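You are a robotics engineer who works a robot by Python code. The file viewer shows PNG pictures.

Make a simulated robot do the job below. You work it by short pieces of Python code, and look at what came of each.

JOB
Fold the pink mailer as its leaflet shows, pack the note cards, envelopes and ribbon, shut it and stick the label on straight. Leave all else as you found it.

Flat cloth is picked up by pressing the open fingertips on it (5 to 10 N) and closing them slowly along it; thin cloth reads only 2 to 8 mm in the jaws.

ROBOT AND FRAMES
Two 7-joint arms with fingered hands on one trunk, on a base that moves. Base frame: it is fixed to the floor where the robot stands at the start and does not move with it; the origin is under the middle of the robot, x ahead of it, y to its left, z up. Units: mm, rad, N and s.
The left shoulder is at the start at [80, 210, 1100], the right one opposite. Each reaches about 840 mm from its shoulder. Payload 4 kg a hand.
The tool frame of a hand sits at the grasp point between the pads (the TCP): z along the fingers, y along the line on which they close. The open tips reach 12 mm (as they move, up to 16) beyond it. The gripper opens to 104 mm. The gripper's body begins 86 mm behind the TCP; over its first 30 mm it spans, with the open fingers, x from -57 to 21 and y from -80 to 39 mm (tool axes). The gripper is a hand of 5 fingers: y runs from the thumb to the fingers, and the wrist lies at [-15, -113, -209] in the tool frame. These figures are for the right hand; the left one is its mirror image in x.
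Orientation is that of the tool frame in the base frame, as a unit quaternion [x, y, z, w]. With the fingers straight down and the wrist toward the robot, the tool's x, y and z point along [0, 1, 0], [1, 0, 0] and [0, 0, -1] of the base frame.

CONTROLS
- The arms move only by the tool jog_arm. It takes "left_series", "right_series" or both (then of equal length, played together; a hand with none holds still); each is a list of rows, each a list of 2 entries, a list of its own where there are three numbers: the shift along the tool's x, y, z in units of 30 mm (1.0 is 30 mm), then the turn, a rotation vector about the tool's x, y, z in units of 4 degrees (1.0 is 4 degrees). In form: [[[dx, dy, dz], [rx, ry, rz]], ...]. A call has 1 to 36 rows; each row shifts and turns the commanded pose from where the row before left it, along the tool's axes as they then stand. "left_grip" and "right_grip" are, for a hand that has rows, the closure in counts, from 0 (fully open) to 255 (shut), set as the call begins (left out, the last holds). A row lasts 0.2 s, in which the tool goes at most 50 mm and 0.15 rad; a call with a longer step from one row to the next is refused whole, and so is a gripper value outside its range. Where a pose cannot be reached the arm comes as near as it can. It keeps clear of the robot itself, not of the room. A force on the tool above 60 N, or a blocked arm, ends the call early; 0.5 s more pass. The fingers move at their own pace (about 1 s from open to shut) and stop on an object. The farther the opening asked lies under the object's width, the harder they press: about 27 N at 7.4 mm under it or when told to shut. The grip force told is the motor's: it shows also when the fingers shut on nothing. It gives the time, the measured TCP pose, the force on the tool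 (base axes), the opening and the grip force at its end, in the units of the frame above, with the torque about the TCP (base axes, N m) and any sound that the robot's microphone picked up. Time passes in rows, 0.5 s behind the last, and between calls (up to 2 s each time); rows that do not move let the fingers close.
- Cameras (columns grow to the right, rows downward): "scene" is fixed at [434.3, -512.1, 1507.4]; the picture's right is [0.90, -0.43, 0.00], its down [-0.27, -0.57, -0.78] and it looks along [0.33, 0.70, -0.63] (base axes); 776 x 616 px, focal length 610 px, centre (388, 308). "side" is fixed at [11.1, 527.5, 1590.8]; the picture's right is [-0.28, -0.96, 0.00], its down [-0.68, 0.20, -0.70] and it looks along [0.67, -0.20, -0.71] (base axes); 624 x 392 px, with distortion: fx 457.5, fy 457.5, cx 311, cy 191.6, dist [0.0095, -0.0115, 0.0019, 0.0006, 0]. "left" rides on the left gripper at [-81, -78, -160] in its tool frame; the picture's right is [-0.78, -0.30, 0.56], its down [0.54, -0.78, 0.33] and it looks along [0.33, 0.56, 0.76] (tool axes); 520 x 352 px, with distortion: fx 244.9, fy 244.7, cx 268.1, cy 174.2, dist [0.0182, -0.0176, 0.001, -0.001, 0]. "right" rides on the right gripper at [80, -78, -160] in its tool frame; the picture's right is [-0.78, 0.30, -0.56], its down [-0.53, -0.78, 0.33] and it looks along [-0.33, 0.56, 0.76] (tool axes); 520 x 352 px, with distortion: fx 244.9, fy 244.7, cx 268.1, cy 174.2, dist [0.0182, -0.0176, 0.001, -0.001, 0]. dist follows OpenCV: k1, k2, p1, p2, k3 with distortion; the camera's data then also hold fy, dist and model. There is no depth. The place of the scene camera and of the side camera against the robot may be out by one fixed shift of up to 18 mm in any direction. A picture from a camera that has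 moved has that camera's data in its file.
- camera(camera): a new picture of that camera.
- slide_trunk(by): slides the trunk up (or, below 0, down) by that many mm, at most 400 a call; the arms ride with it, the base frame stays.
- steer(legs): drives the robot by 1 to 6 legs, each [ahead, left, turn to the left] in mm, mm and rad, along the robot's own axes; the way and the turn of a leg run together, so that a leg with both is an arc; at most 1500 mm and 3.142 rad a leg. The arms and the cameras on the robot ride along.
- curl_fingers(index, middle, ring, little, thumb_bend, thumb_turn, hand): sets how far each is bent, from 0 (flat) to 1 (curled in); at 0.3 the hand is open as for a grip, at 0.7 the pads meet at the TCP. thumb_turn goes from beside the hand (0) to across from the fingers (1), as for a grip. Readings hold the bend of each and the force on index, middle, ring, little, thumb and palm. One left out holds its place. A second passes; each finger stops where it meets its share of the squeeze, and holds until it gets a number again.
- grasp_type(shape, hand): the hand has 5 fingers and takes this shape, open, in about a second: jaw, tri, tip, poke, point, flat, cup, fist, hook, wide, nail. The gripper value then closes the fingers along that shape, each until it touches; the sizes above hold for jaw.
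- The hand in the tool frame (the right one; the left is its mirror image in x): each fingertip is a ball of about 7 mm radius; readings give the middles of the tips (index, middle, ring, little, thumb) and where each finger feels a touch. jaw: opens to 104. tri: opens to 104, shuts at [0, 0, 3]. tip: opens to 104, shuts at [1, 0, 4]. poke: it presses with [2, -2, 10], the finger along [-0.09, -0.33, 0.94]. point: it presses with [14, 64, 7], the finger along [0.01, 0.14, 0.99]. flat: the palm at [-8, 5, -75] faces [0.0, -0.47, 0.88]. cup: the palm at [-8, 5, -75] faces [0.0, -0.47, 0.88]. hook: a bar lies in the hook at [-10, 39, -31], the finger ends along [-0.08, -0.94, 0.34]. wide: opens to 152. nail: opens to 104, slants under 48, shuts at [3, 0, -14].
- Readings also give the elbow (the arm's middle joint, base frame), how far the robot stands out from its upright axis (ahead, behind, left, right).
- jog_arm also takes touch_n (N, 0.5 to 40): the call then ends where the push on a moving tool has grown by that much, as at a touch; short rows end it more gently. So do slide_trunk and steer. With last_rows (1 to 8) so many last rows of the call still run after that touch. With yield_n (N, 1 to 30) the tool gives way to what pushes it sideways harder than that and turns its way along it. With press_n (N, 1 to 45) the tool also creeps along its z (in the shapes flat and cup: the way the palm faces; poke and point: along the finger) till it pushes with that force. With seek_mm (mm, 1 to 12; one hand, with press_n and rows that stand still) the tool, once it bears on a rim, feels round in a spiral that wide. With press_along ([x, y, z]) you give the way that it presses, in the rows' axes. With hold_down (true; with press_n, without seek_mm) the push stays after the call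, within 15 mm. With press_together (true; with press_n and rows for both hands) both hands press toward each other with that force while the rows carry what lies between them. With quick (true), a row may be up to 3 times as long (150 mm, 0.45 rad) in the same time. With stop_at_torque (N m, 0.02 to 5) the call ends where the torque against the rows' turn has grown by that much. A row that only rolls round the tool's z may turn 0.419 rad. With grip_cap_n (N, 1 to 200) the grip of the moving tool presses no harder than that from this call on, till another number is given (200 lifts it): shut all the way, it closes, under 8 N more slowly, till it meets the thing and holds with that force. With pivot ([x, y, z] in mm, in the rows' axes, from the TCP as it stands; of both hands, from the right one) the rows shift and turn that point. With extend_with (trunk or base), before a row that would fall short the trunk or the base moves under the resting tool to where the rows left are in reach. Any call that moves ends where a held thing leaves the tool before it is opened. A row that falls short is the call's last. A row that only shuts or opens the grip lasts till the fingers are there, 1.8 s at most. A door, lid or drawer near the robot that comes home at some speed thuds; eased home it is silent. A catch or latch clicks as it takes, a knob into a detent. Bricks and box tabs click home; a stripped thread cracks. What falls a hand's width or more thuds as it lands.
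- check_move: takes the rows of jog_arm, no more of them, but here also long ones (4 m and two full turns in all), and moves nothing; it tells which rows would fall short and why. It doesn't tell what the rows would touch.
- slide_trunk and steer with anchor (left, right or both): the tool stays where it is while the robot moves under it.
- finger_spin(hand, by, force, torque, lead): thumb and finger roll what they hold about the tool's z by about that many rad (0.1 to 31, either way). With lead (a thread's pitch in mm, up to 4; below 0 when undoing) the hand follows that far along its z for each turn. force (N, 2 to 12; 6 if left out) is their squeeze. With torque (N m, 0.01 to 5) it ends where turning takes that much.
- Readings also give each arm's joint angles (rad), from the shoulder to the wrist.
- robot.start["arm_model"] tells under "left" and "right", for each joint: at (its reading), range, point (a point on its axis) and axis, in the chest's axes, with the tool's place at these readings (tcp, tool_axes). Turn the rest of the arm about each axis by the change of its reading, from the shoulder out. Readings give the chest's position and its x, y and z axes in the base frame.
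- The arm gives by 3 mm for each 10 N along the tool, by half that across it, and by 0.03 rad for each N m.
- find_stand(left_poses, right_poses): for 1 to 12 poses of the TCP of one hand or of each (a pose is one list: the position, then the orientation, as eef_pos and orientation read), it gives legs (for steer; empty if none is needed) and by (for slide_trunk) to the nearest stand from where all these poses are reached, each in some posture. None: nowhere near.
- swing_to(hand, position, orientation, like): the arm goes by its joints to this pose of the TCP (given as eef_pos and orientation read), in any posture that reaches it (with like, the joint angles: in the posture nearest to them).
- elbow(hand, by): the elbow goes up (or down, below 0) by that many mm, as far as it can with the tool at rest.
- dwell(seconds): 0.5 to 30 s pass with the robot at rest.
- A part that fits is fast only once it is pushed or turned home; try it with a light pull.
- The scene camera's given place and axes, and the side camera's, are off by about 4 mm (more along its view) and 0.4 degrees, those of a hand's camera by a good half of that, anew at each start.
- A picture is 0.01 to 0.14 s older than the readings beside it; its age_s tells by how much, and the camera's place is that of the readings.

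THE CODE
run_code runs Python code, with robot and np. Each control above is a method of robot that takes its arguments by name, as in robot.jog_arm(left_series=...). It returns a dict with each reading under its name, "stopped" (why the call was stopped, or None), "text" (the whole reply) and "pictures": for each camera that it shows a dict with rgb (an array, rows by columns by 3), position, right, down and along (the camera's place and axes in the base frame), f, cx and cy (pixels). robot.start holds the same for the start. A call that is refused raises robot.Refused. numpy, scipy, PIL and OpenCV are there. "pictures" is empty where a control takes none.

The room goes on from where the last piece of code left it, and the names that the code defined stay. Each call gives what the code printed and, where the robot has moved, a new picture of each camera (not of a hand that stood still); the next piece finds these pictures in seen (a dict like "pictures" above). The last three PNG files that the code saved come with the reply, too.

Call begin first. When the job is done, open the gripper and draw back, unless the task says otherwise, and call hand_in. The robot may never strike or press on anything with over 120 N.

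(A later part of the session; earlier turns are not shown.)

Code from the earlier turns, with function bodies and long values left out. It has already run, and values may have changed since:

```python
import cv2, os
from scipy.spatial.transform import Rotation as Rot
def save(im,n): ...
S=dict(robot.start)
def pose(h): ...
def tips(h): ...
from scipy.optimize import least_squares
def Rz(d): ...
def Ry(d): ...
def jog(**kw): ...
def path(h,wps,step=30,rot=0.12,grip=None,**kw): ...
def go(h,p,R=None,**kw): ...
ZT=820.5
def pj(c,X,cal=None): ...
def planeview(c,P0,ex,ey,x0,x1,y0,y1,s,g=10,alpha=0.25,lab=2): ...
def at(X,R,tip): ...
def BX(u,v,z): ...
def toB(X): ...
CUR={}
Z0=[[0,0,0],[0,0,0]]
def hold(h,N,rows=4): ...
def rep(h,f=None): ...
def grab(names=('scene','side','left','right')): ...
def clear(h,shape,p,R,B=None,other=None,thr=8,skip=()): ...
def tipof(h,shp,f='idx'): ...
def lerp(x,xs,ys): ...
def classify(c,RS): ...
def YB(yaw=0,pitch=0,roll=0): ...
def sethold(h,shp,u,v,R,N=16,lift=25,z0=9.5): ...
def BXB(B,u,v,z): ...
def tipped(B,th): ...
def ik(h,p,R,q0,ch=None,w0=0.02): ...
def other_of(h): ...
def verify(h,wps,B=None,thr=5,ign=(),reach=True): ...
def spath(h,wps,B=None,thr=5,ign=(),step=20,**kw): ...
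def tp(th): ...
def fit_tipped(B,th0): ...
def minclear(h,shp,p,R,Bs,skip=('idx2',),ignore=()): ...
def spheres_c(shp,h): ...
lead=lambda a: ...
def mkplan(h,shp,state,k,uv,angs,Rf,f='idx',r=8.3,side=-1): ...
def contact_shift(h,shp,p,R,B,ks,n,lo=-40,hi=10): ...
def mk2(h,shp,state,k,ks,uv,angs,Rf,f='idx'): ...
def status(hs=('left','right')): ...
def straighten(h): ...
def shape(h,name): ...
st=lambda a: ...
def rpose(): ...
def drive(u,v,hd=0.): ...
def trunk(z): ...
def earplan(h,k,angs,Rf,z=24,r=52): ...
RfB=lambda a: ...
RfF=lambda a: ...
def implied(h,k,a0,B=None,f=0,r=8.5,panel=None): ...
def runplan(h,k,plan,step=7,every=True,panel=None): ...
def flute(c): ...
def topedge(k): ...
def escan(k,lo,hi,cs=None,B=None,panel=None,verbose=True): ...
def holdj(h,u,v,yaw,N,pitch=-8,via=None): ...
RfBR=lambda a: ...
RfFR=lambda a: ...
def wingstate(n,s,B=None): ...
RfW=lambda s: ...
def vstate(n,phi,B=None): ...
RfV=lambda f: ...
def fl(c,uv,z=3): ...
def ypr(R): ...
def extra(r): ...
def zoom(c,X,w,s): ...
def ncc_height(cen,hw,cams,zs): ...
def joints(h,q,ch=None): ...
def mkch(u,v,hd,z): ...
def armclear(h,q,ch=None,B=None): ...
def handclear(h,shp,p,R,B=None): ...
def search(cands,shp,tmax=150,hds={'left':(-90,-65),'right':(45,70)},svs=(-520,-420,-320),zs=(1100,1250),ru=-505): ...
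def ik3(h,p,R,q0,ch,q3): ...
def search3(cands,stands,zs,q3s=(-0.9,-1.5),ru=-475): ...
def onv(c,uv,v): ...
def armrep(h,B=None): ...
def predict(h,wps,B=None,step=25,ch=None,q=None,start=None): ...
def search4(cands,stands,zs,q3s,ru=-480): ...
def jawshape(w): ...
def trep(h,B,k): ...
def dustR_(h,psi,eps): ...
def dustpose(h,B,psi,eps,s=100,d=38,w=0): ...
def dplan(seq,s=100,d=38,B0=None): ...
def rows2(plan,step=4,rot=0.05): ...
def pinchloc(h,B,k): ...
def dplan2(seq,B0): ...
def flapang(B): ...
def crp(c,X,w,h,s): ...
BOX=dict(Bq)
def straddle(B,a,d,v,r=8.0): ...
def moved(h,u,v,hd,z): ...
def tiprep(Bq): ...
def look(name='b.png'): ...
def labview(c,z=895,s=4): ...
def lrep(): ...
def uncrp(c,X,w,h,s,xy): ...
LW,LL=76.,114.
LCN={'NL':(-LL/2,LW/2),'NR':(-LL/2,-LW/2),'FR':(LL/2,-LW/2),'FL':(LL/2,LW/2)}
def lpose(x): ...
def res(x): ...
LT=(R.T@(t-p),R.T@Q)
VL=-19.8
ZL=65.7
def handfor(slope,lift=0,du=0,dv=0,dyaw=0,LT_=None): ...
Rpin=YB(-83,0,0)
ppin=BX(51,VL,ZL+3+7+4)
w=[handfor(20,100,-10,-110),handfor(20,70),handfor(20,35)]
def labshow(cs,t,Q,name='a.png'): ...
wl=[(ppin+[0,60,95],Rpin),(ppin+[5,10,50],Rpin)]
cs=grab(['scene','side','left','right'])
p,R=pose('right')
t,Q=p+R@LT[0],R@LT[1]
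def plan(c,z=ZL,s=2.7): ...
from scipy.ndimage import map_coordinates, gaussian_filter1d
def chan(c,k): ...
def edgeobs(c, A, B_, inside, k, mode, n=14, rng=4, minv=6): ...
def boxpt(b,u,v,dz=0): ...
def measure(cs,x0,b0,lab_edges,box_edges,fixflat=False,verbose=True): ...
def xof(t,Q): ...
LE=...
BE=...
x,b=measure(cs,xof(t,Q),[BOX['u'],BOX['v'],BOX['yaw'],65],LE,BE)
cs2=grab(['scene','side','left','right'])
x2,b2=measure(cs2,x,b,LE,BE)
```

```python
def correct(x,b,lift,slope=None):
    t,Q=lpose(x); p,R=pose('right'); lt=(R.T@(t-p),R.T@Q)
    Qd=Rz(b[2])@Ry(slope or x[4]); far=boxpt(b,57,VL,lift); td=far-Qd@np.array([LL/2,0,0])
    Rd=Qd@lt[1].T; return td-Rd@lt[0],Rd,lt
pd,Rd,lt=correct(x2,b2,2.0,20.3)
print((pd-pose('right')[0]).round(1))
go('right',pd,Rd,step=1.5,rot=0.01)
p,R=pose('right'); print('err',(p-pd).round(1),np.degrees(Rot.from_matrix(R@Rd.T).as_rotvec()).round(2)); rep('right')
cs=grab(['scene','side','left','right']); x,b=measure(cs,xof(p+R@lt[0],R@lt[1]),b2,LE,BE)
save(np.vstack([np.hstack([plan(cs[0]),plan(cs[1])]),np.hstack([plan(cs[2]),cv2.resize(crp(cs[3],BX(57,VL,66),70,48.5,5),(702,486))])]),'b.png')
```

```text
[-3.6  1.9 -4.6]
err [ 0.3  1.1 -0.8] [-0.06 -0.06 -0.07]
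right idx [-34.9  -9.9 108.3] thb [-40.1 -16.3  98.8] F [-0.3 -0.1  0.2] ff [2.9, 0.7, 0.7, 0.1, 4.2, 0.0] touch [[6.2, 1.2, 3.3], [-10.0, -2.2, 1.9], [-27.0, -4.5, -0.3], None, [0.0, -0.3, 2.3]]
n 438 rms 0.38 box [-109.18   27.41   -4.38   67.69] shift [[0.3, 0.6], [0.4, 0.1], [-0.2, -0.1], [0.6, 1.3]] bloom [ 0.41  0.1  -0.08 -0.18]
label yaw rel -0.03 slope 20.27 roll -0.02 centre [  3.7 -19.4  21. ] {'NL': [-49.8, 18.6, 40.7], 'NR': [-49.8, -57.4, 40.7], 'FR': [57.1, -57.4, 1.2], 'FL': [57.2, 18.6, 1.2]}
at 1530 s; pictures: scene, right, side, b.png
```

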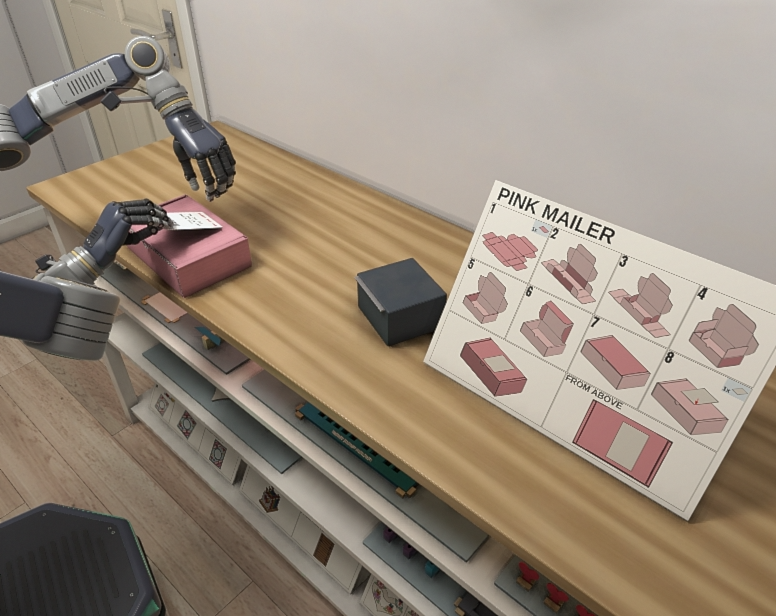

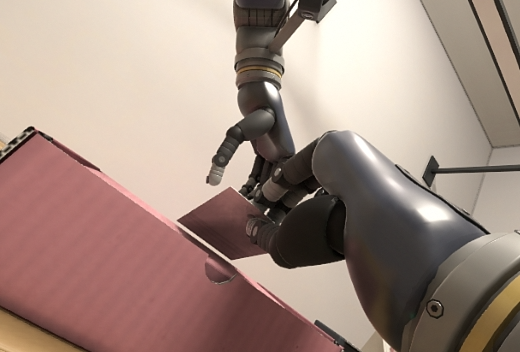

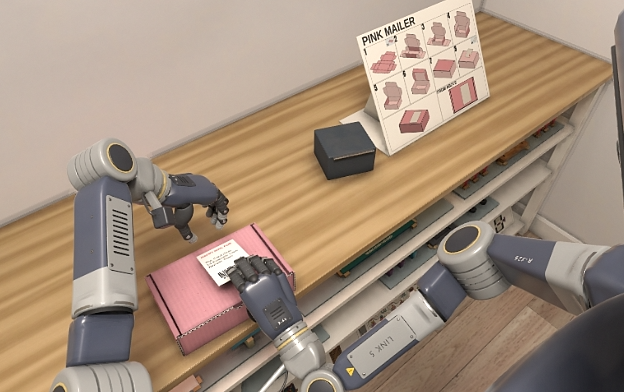

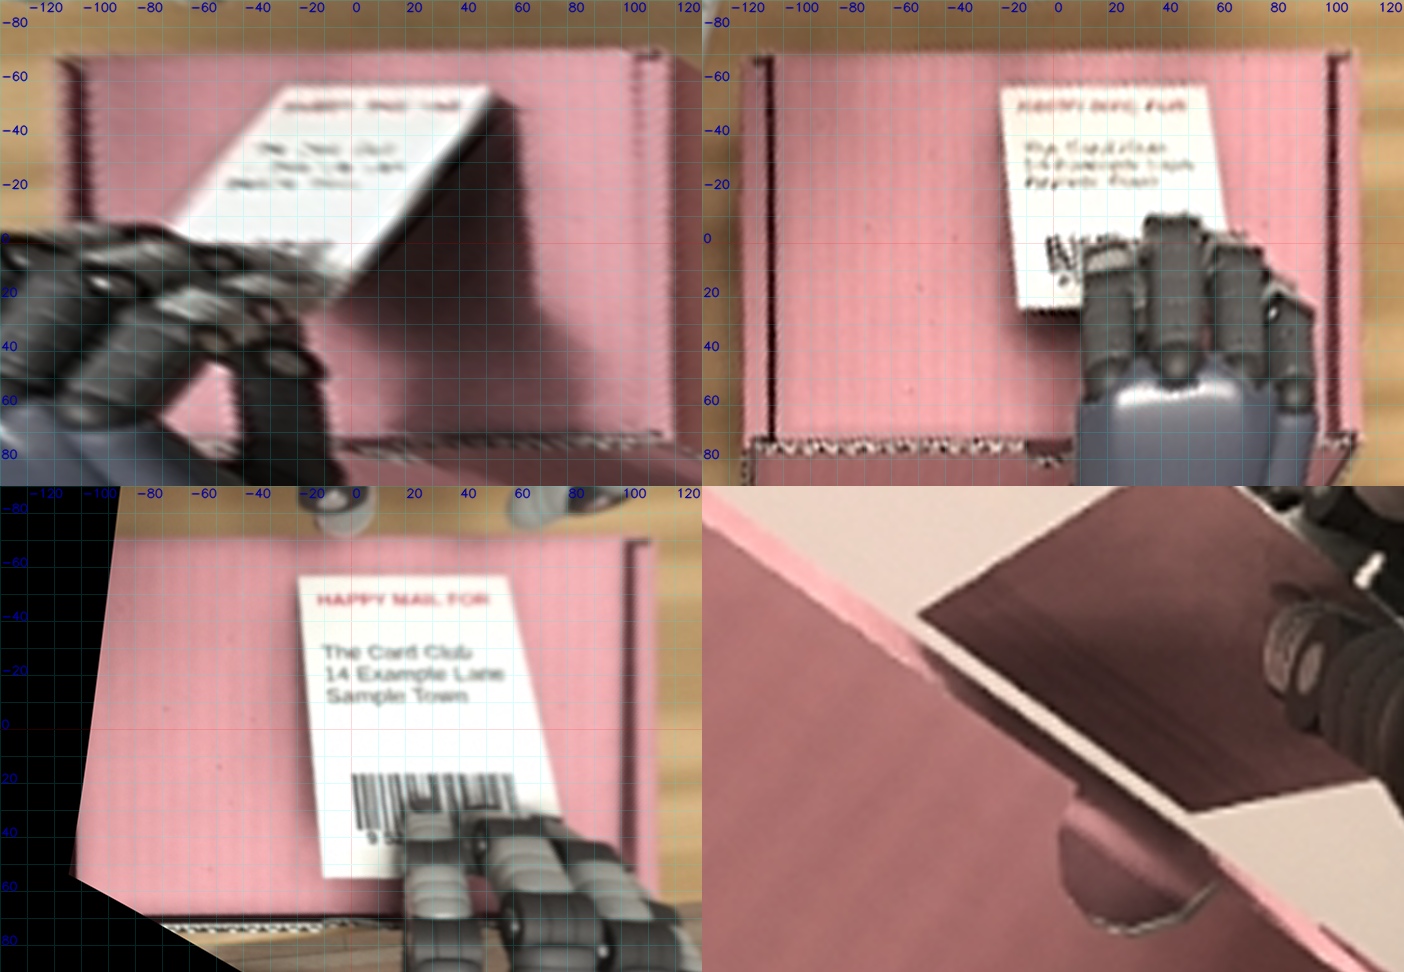

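```python
p,R=pose('right')
go('right',p+Rz(BOX['yaw'])@np.array([0.8,-0.6,-5.0]),R,step=1.2)
p2,R2=pose('right'); print((p2-p).round(1)); rep('right')
cs=grab(['scene','side','left','right']); x,b=measure(cs,xof(p2+R2@lt[0],R2@lt[1]),b,LE,BE)
save(np.vstack([np.hstack([plan(cs[0]),plan(cs[1])]),np.hstack([plan(cs[2]),cv2.resize(crp(cs[3],BX(57,VL,66),70,48.5,5),(702,486))])]),'b.png')
print(clear('right','jaw3',p2,R2,BOX,None,thr=20))
```

```text
[-0.1 -2.6 -6.7]
right idx [-34.8 -12.4 101.7] thb [-40.  -18.8  92.1] F [-0.3 -0.2 -0.5] ff [3.0, 0.6, 0.6, 0.0, 4.2, 0.0] touch [[6.7, 1.0, 2.6], [-10.1, -2.1, 2.0], [-26.9, -4.5, -0.3], None, [0.4, -1.4, 2.0]]
n 437 rms 0.4 box [-108.95   27.86   -4.36   67.34] shift [[0.6, 0.7], [0.7, -0.1], [-0.3, -0.6], [1.1, 1.4]] bloom [ 0.23  0.09  0.04 -0.36]
label yaw rel -0.04 slope 19.21 roll 0.16 centre [  4.5 -20.3  16.6] {'NL': [-49.2, 17.8, 35.5], 'NR': [-49.4, -58.2, 35.3], 'FR': [58.3, -58.3, -2.2], 'FL': [58.4, 17.7, -2.0]}
{'front': ('thb1', 9.3), 'lid': ('thb1', 10.9), 'tuck': ('thb1', 11.0)}
at 1532 s; pictures: scene, right, side, b.png
```

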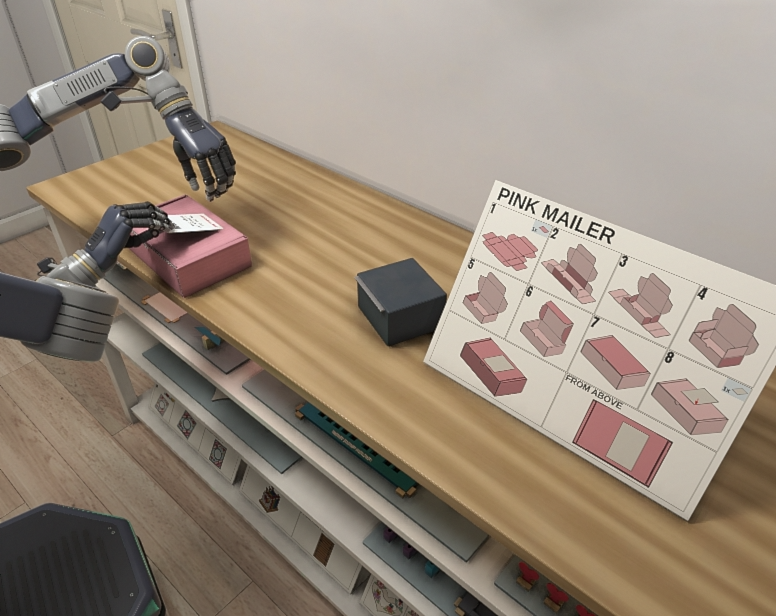

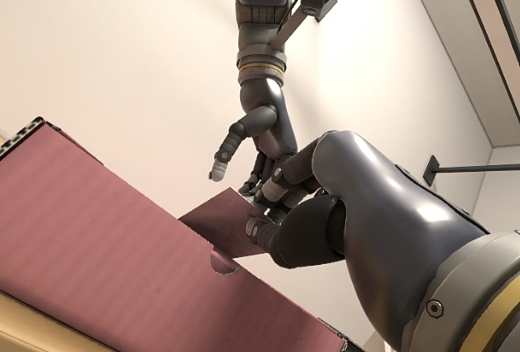

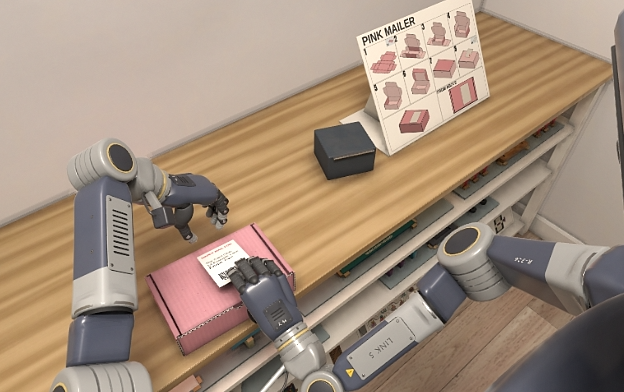

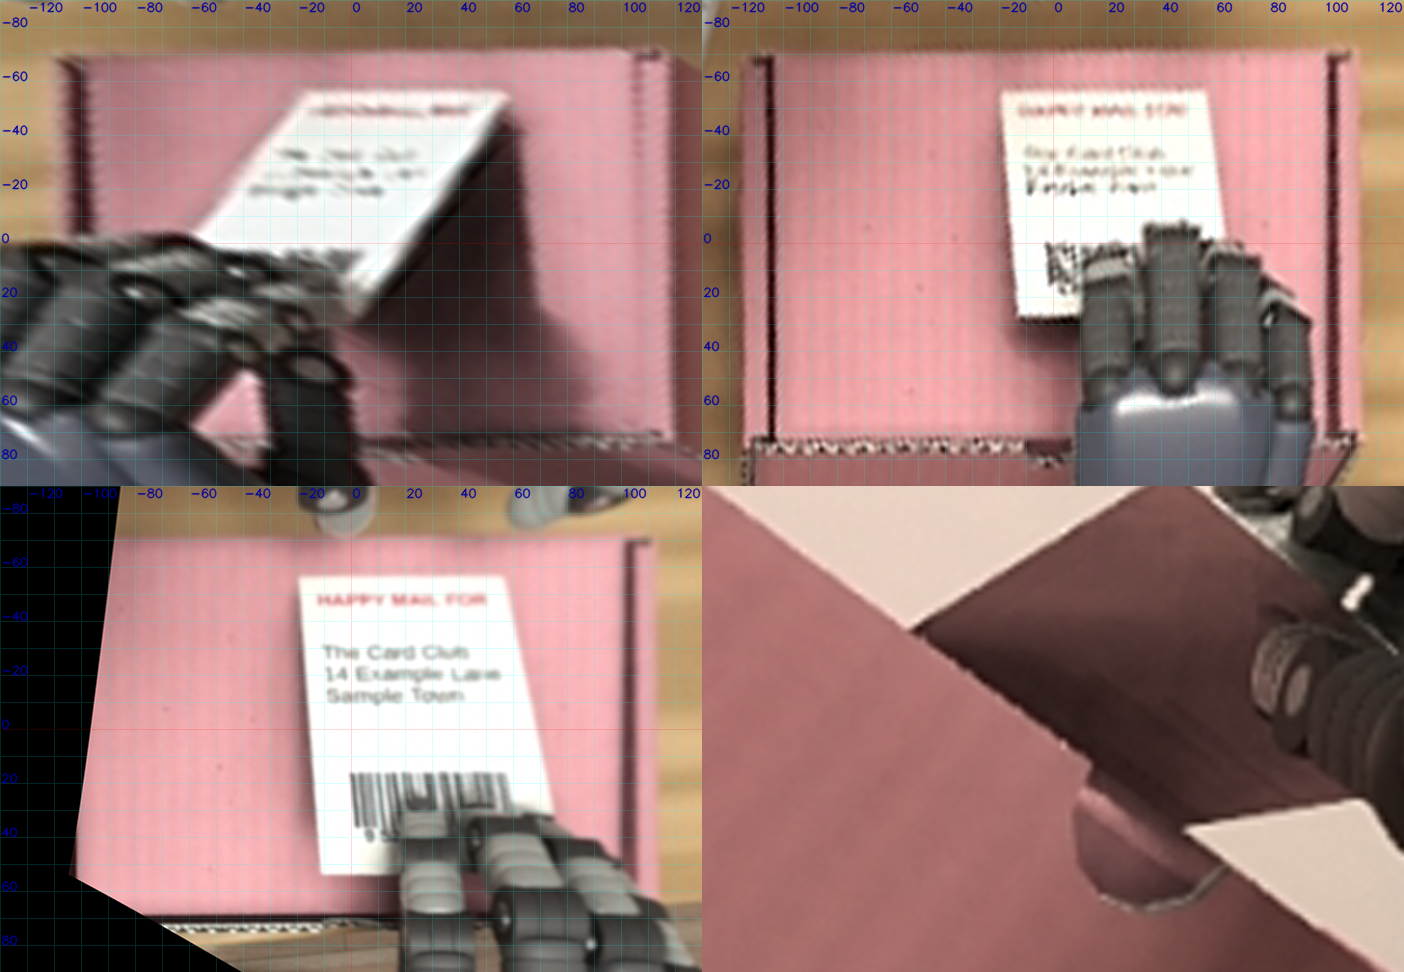

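```python
Rpin=YB(-83,-1.2,0)
pl,Rl=pose('left'); tl=[Rl.T@(t_-pl) for t_ in tips('left')]
mid=(tl[0]+tl[4])/2
def pinpose(z): return at(BX(48.5,VL+0.5,z),Rpin,mid)
print([toB(pinpose(77)+Rpin@a).round(1) for a in tl])
go('left',pinpose(88),Rpin,step=8); go('left',pinpose(82),Rpin,step=2); rep('left')
for z in (79.5,77.5,76,74.5,73,71.5):
    go('left',pinpose(z),Rpin,step=1.2); print(z,end=' '); rep('left')
    ff=S['left_finger forces']
    if min(ff[0],ff[4])>0.6 or max(ff)>2.5: break
rep('right')
cs=grab(['scene','side','left','right'])
save(np.vstack([np.hstack([plan(cs[0]),plan(cs[1])]),np.hstack([plan(cs[2]),cv2.resize(crp(cs[3],BX(57,VL,66),70,48.5,5),(702,486))])]),'b.png')
```

```text
[array([ 48.5, -44.7,  76.4]), array([ 65.2, -43.3,  75.7]), array([ 82.5, -41.9,  80.5]), array([ 97.1, -42.7,  91.7]), array([48.5,  6.1, 77.6])]
left idx [ 47.7 -43.7  82.6] thb [47.4  7.1 84. ] F [ 0.9  0.8 -0.1] ff [0.0, 0.1, 0.0, 0.0, 0.1, 0.0] touch None
79.5 left idx [ 49.3 -44.7  79.2] thb [49.5  6.1 80.6] F [-0.4 -0.1  0.5] ff [0.0, 0.0, 0.0, 0.0, 0.1, 0.0] touch None
77.5 left idx [ 48.2 -46.2  77.8] thb [48.2  4.6 79. ] F [0.4 0.5 2.2] ff [2.0, 0.0, 0.1, 0.1, 0.0, 0.1] touch [[-9.4, 25.5, 12.1], None, None, None, None]
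76 left idx [ 48.7 -44.7  75.2] thb [48.3  6.2 77.4] F [ 0.8 -0.7  7.1] ff [6.4, 0.1, 0.0, 0.0, 0.0, 0.0] touch [[-9.6, 27.3, 11.8], None, None, None, None]
right idx [-34.6 -12.  102.6] thb [-40.1 -19.7  93.3] F [-0.5  0.2  0.8] ff [3.2, 0.8, 0.8, 0.0, 5.6, 0.0] touch [[6.6, 0.1, 4.7], [-10.4, -1.8, 3.4], [-27.4, -4.1, -0.1], None, [-0.4, -1.3, 2.9]]
at 1537 s; pictures: scene, left, side, b.png
```

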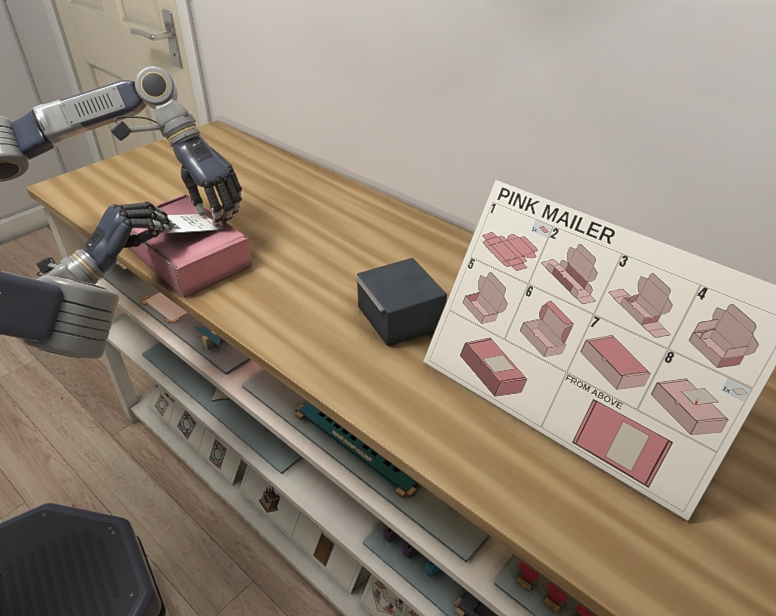

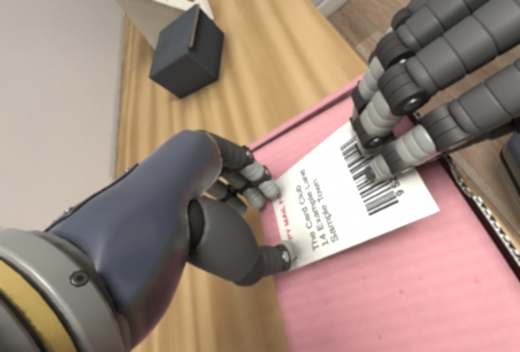

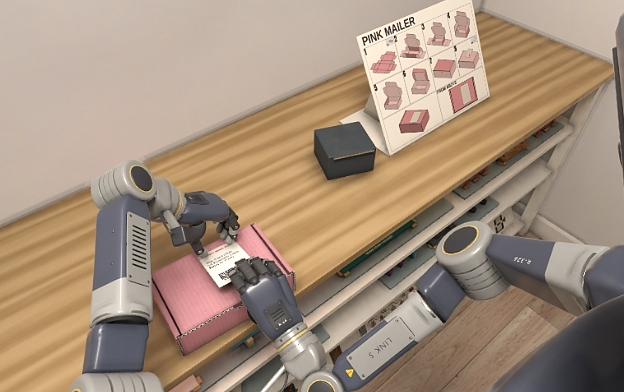

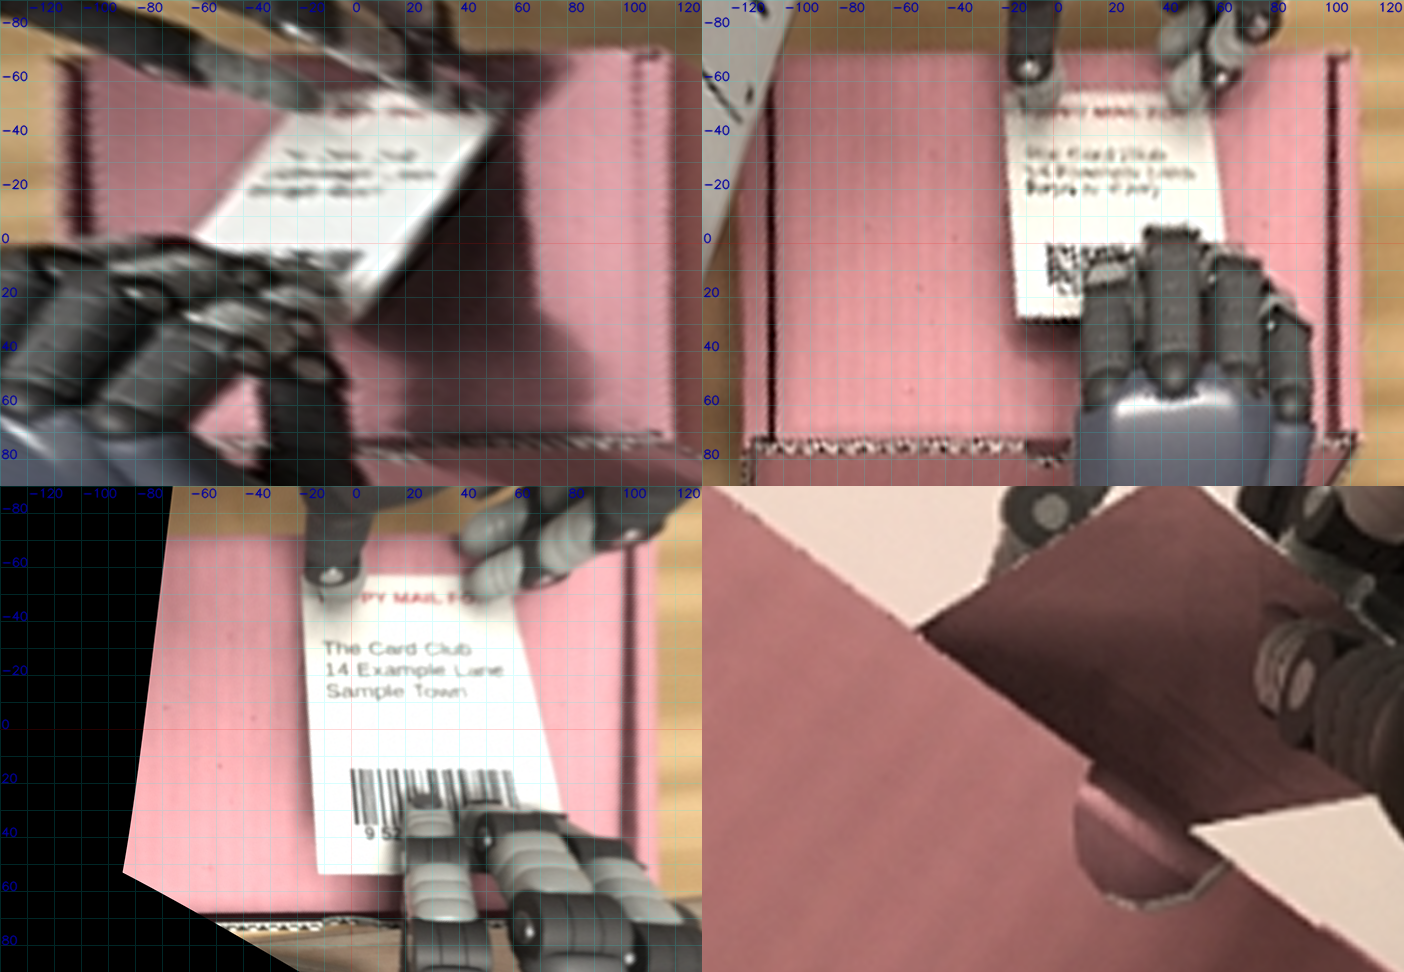

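```python
Rpin=YB(-83,2.0,0)
go('left',pinpose(76.0),Rpin,step=1.2,rot=0.015); rep('left')
r=hold('left',4.0); rep('left'); rep('right')
cs=grab(['scene','side','left','right'])
save(np.vstack([np.hstack([plan(cs[0]),plan(cs[1])]),np.hstack([plan(cs[2]),cv2.resize(crp(cs[3],BX(57,VL,66),70,48.5,5),(702,486))])]),'b.png')
```

```text
left idx [ 49.  -42.   78.4] thb [48.9  8.  78.2] F [0.6 0.1 6.8] ff [0.1, 0.0, 0.0, 0.0, 6.8, 0.0] touch [None, None, None, None, [-2.8, -29.5, 12.5]]
left idx [ 48.8 -42.5  78.9] thb [48.2  8.8 78.8] F [ 0.2 -0.4  3.5] ff [0.0, 0.1, 0.1, 0.1, 3.9, 0.0] touch [None, None, None, None, [-2.4, -28.9, 12.7]]
right idx [-34.6 -12.1 102.7] thb [-40.  -19.8  93.4] F [ 0.5 -0.1 -1.6] ff [3.3, 0.9, 0.8, 0.1, 5.5, 0.0] touch [[7.5, 0.2, 4.3], [-9.5, -1.7, 2.5], [-26.2, -4.6, 0.4], None, [-0.2, -0.4, 2.9]]
at 1539 s; pictures: scene, side, b.png
```

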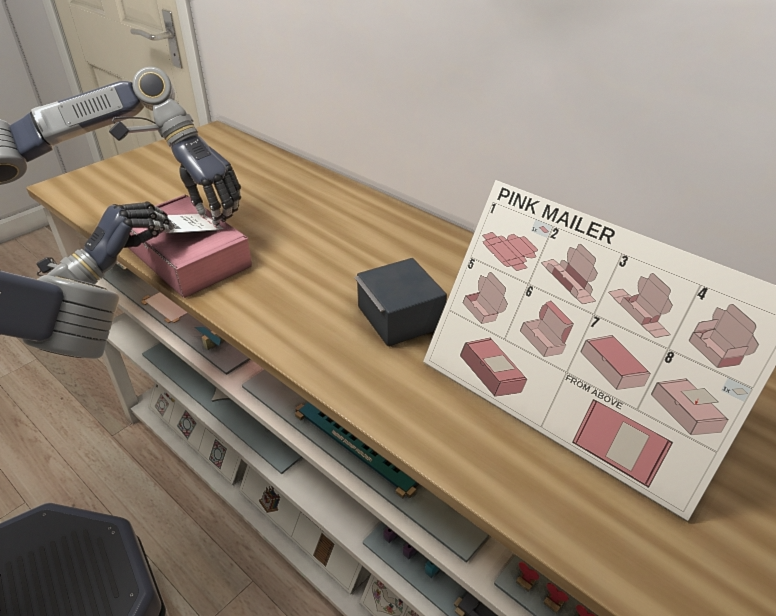

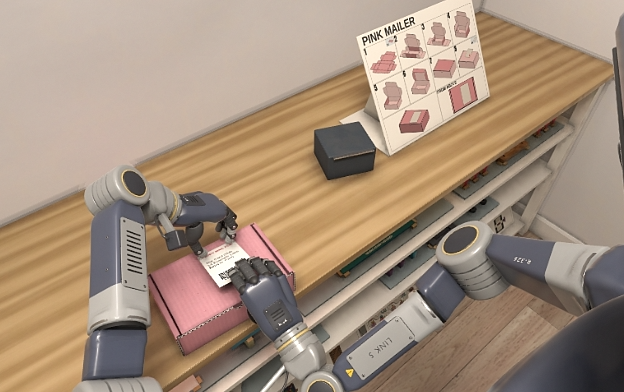

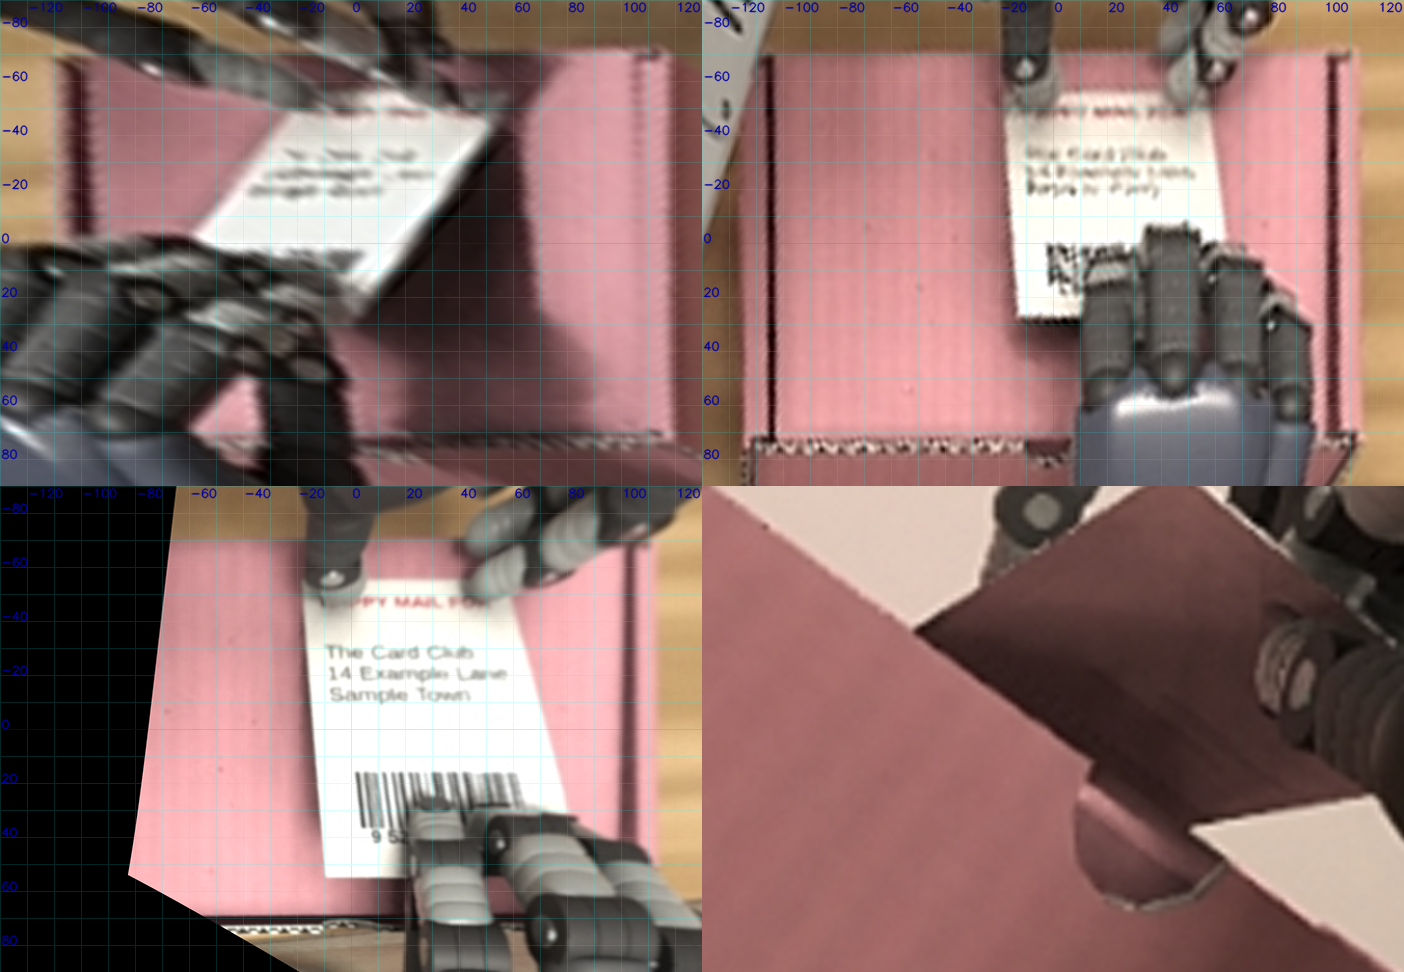

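```python
for pit in (0.7,):
    Rpin=YB(-83,pit,0)
    go('left',pinpose(76.6),Rpin,step=1.2,rot=0.015); rep('left')
    r=hold('left',5.0); rep('left')
ff=S['left_finger forces']
if min(ff[0],ff[4])<0.8:
    pit+= -0.7 if ff[0]<ff[4] else 0.7
    Rpin=YB(-83,pit,0)
    go('left',pinpose(76.6),Rpin,step=1.2,rot=0.015); rep('left')
    r=hold('left',5.0); rep('left')
print(pit); rep('right')
```

```text
left idx [ 51.  -44.5  76.9] thb [49.7  7.6 77.1] F [ 1.5 -0.6  3.8] ff [0.1, 0.1, 0.1, 0.0, 4.7, 0.0] touch [None, None, None, None, [-2.7, -31.4, 11.7]]
left idx [ 50.3 -44.3  78. ] thb [49.   7.9 78.1] F [1.8 0.4 4.6] ff [0.0, 0.0, 0.0, 0.0, 5.3, 0.1] touch [None, None, None, None, [-3.3, -29.7, 12.1]]
left idx [ 52.  -46.7  77.8] thb [49.7  5.6 78.7] F [0.6 0.8 8.7] ff [0.1, 0.0, 0.1, 0.0, 8.5, 0.0] touch [None, None, None, None, [-4.9, -30.4, 11.3]]
left idx [ 50.5 -45.5  77.8] thb [48.7  3.3 78.9] F [0.9 0.4 3.9] ff [0.6, 0.0, 0.0, 0.0, 3.1, 0.1] touch [[-10.6, 26.2, 12.8], None, None, None, [-4.3, -26.8, 12.0]]
0.0
right idx [-34.7 -11.9 102.9] thb [-40.8 -18.9  93.5] F [ 0.1 -0.6 -0.3] ff [3.6, 0.9, 0.7, 0.0, 5.8, 0.0] touch [[6.9, -0.4, 3.0], [-10.4, -2.1, 2.6], [-27.1, -3.5, 0.7], None, [-0.9, -1.6, 2.2]]
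at 1544 s; pictures: scene, side
```

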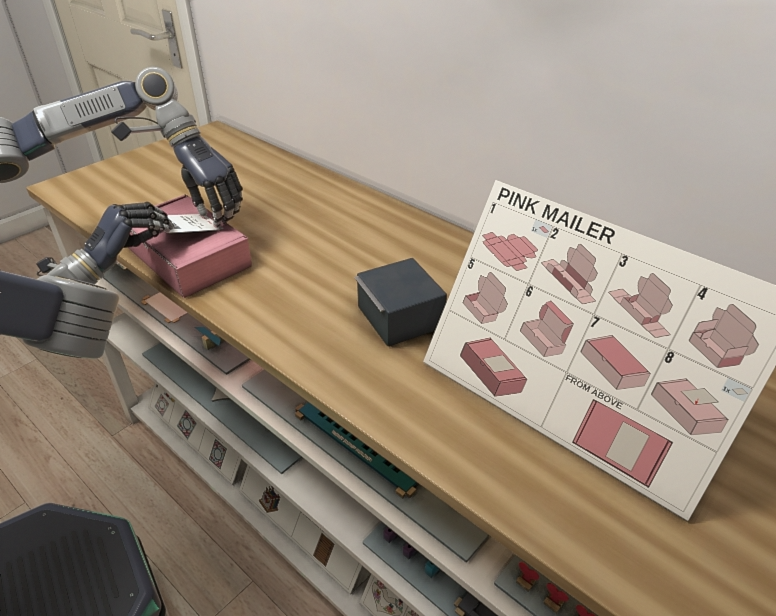

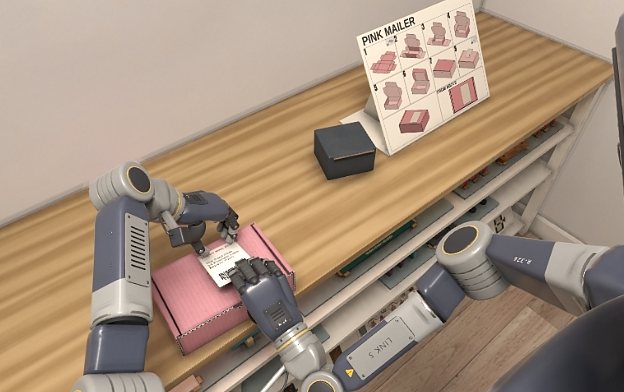

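```python
LE2=[((57,-12),(57,10),('side','left')),((35,38),(-52,38),('side','left','right')),((30,38),(5,38),('scene',)),((35,-38),(12,-38),('scene','side','left','right')),((12,-38),(-15,-38),('scene','left')),((-57,35),(-57,20),('side','left'))]
BE2=[((72.3,-95),(72.3,-70),'pk',1,('side','left')),((72.3,25),(72.3,95),'pk',1,('side',)),((72.3,25),(72.3,55),'pk',1,('left',)),((60,103.8),(-62,103.8),'g',0,('side',)),((50,-103.8),(-25,-103.8),'g',0,('side','left')),((60,113),(-62,113),'pk',1,('side',)),((50,-113),(-20,-113),'pk',1,('side','left'))]
cs=grab(['scene','side','left','right']); x,b=measure(cs,x,b,LE2,BE2)
if abs(x[3]-b[2])<1.0:
    jog(right_series=[Z0]*4,right_grip=226); CUR['right']='jaw12'
    rep('right'); rep('left'); print(S['right_gripper_width'])
    cs=grab(['scene','side','left','right'])
    p2,R2=pose('right'); print(clear('right','jaw12',p2,R2,BOX,None,thr=20))
save(np.vstack([np.hstack([plan(cs[0]),plan(cs[1])]),np.hstack([plan(cs[2]),cv2.resize(crp(cs[3],BX(0,VL,76),70,48.5,5),(702,486))])]),'b.png')
```

```text
n 402 rms 0.51 box [-109.7    27.64   -4.64   66.87] shift [[0.1, 1.0], [0.5, -0.3], [-0.2, 0.7], [0.4, 1.8]] bloom [ 0.64 -0.08 -0.29 -0.02]
label yaw rel -0.2 slope 19.37 roll -1.09 centre [  4.3 -20.1  17.7] {'NL': [-49.6, 18.1, 35.9], 'NR': [-49.4, -57.9, 37.3], 'FR': [58.1, -58.3, -0.5], 'FL': [57.9, 17.7, -1.9]}
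right idx [-32.6 -10.2 110.3] thb [-41.3 -20.4  84.3] F [ 0.   0.3 -0.4] ff [0.0, 0.0, 0.0, 0.0, 0.6, 0.0] touch [None, None, None, None, [-1.2, -8.6, 2.9]]
left idx [ 50.9 -46.5  77.3] thb [50.1  5.3 77.7] F [-0.4 -0.3  5.7] ff [0.4, 0.1, 0.0, 0.1, 4.8, 0.1] touch [[-10.2, 26.5, 12.7], None, None, None, [-3.7, -29.7, 11.7]]
12.5
{'front': ('thb1', 8.8), 'lid': ('thb1', 10.1), 'tuck': ('thb1', 10.1)}
at 1546 s; pictures: scene, right, side, b.png
```

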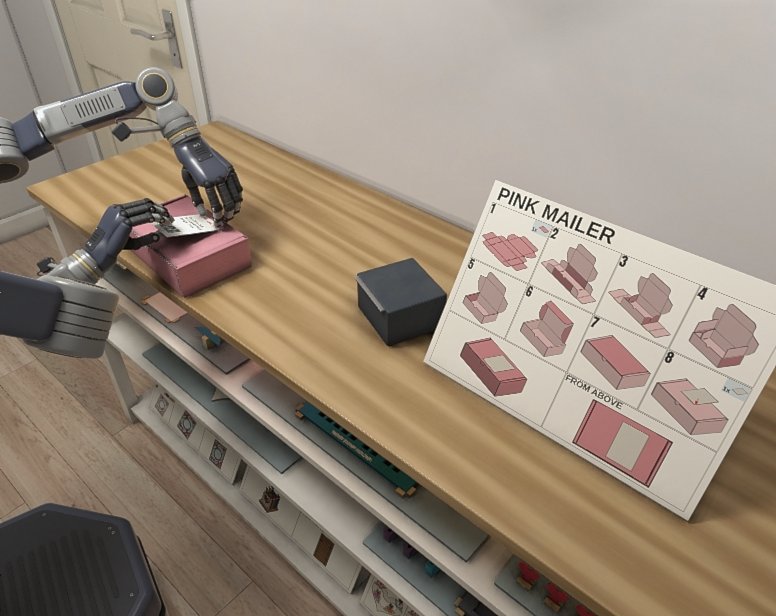

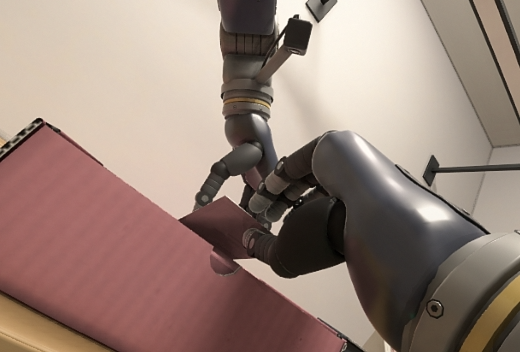

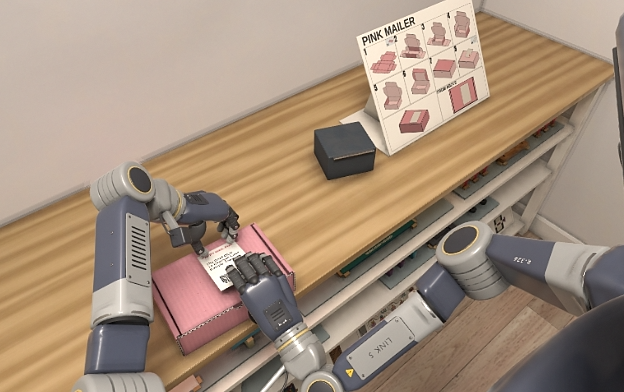

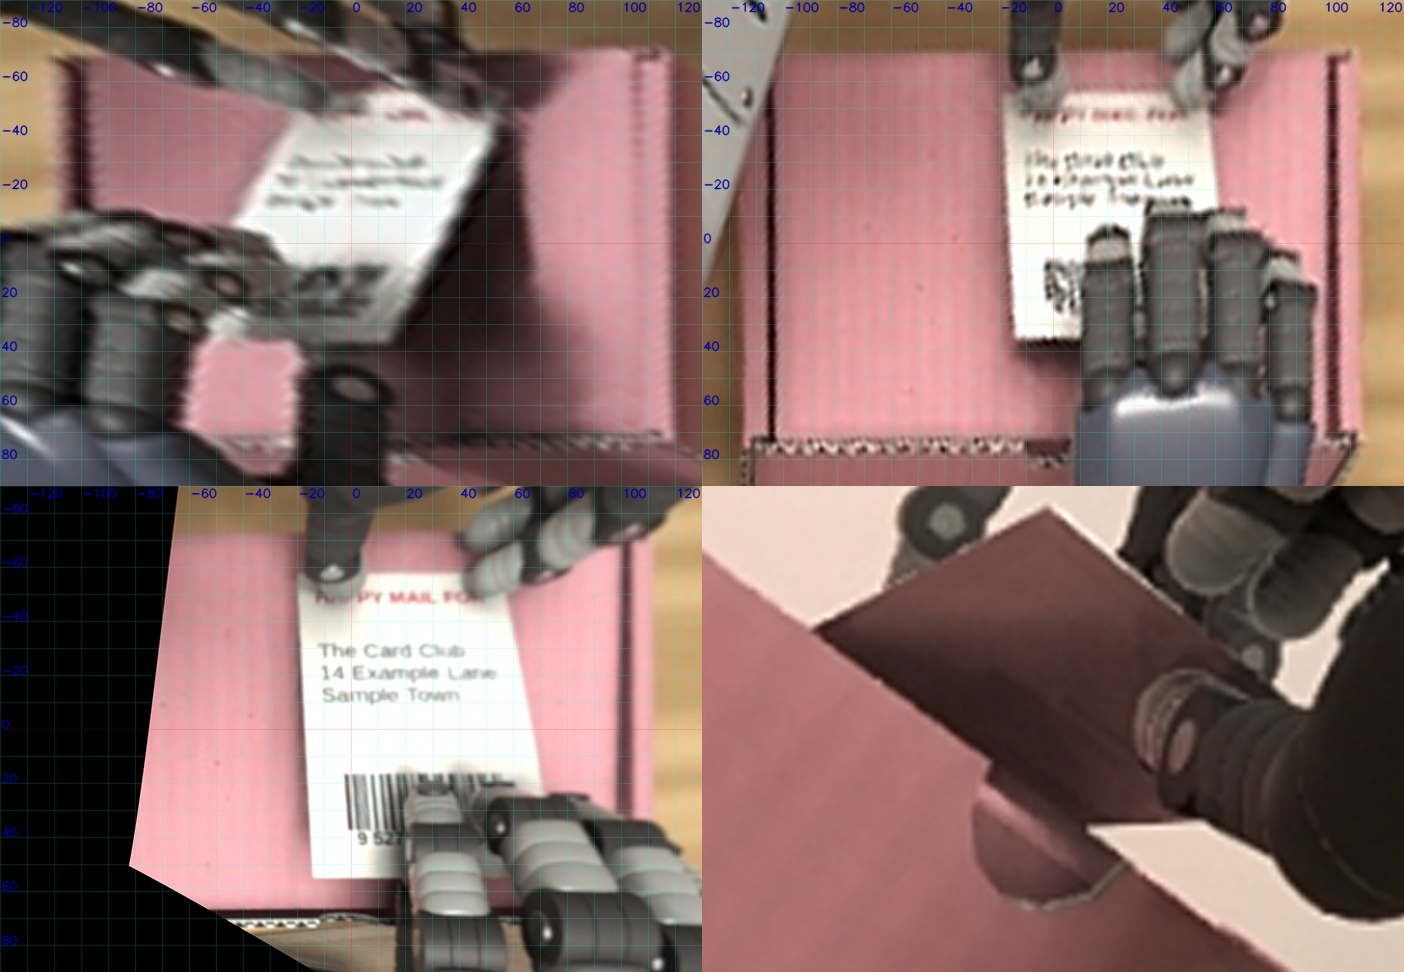

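```python
p,R=pose('right'); Qb=Rz(BOX['yaw'])
for du,dz in ((-8,-2),(-16,-4),(-24,-5),(-36,-5)):
    for k in range(2):
        r=go('right',p+Qb@np.array([du,0,dz]),R,step=1.5)
        if not r['stopped']: break
    rep('right'); rep('left')
cs=grab(['scene','side','left','right'])
save(np.vstack([np.hstack([plan(cs[0]),plan(cs[1])]),np.hstack([plan(cs[2]),cv2.resize(crp(cs[3],BX(0,VL,76),70,48.5,5),(702,486))])]),'b.png')
```

```text
right idx [-39.7 -11.4 107.9] thb [-47.9 -21.7  83.6] F [ 0.1 -0.8 -1. ] ff [0.0, 0.0, 0.0, 0.1, 0.6, 0.0] touch [None, None, None, None, [-1.4, -7.5, 1.9]]
left idx [ 50.6 -46.2  77.2] thb [49.9  5.6 77.8] F [-1.3 -0.2  5.6] ff [0.0, 0.1, 0.0, 0.1, 5.8, 0.0] touch [None, None, None, None, [-3.6, -30.6, 12.5]]
right idx [-50.2  -8.1 107.2] thb [-59.6 -18.1  81.3] F [-0.5 -0.8 -1.2] ff [0.0, 0.0, 0.1, 0.1, 0.5, 0.0] touch [None, None, None, None, [0.6, -6.5, 4.1]]
left idx [ 50.7 -46.7  76.4] thb [49.9  6.3 76.6] F [-0.1 -0.4  4.2] ff [0.0, 0.0, 0.0, 0.0, 4.5, 0.1] touch [None, None, None, None, [-4.0, -29.7, 12.1]]
right idx [-55.9 -10.2 104.9] thb [-64.  -19.9  79.8] F [ 0.7 -0.4  0.5] ff [0.1, 0.0, 0.0, 0.0, 0.0, 0.0] touch None
left idx [ 50.  -46.4  73.9] thb [49.3  6.6 73.9] F [-0.8 -0.2  5. ] ff [0.0, 0.3, 0.0, 0.0, 4.0, 0.1] touch [None, None, None, None, [-3.9, -30.4, 12.0]]
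right idx [-68.6 -11.3 105.7] thb [-76.9 -21.7  82.8] F [-1.3  0.3 -0.9] ff [0.0, 0.0, 0.0, 0.0, 0.0, 0.1] touch None
left idx [ 51.  -46.3  74. ] thb [49.5  4.8 73. ] F [-0.4 -0.9  4.1] ff [0.0, 1.2, 0.0, 0.0, 2.9, 0.0] touch [None, [14.9, 22.9, 12.1], None, None, [-3.5, -30.0, 12.6]]
at 1554 s; pictures: scene, right, left, side, b.png
```

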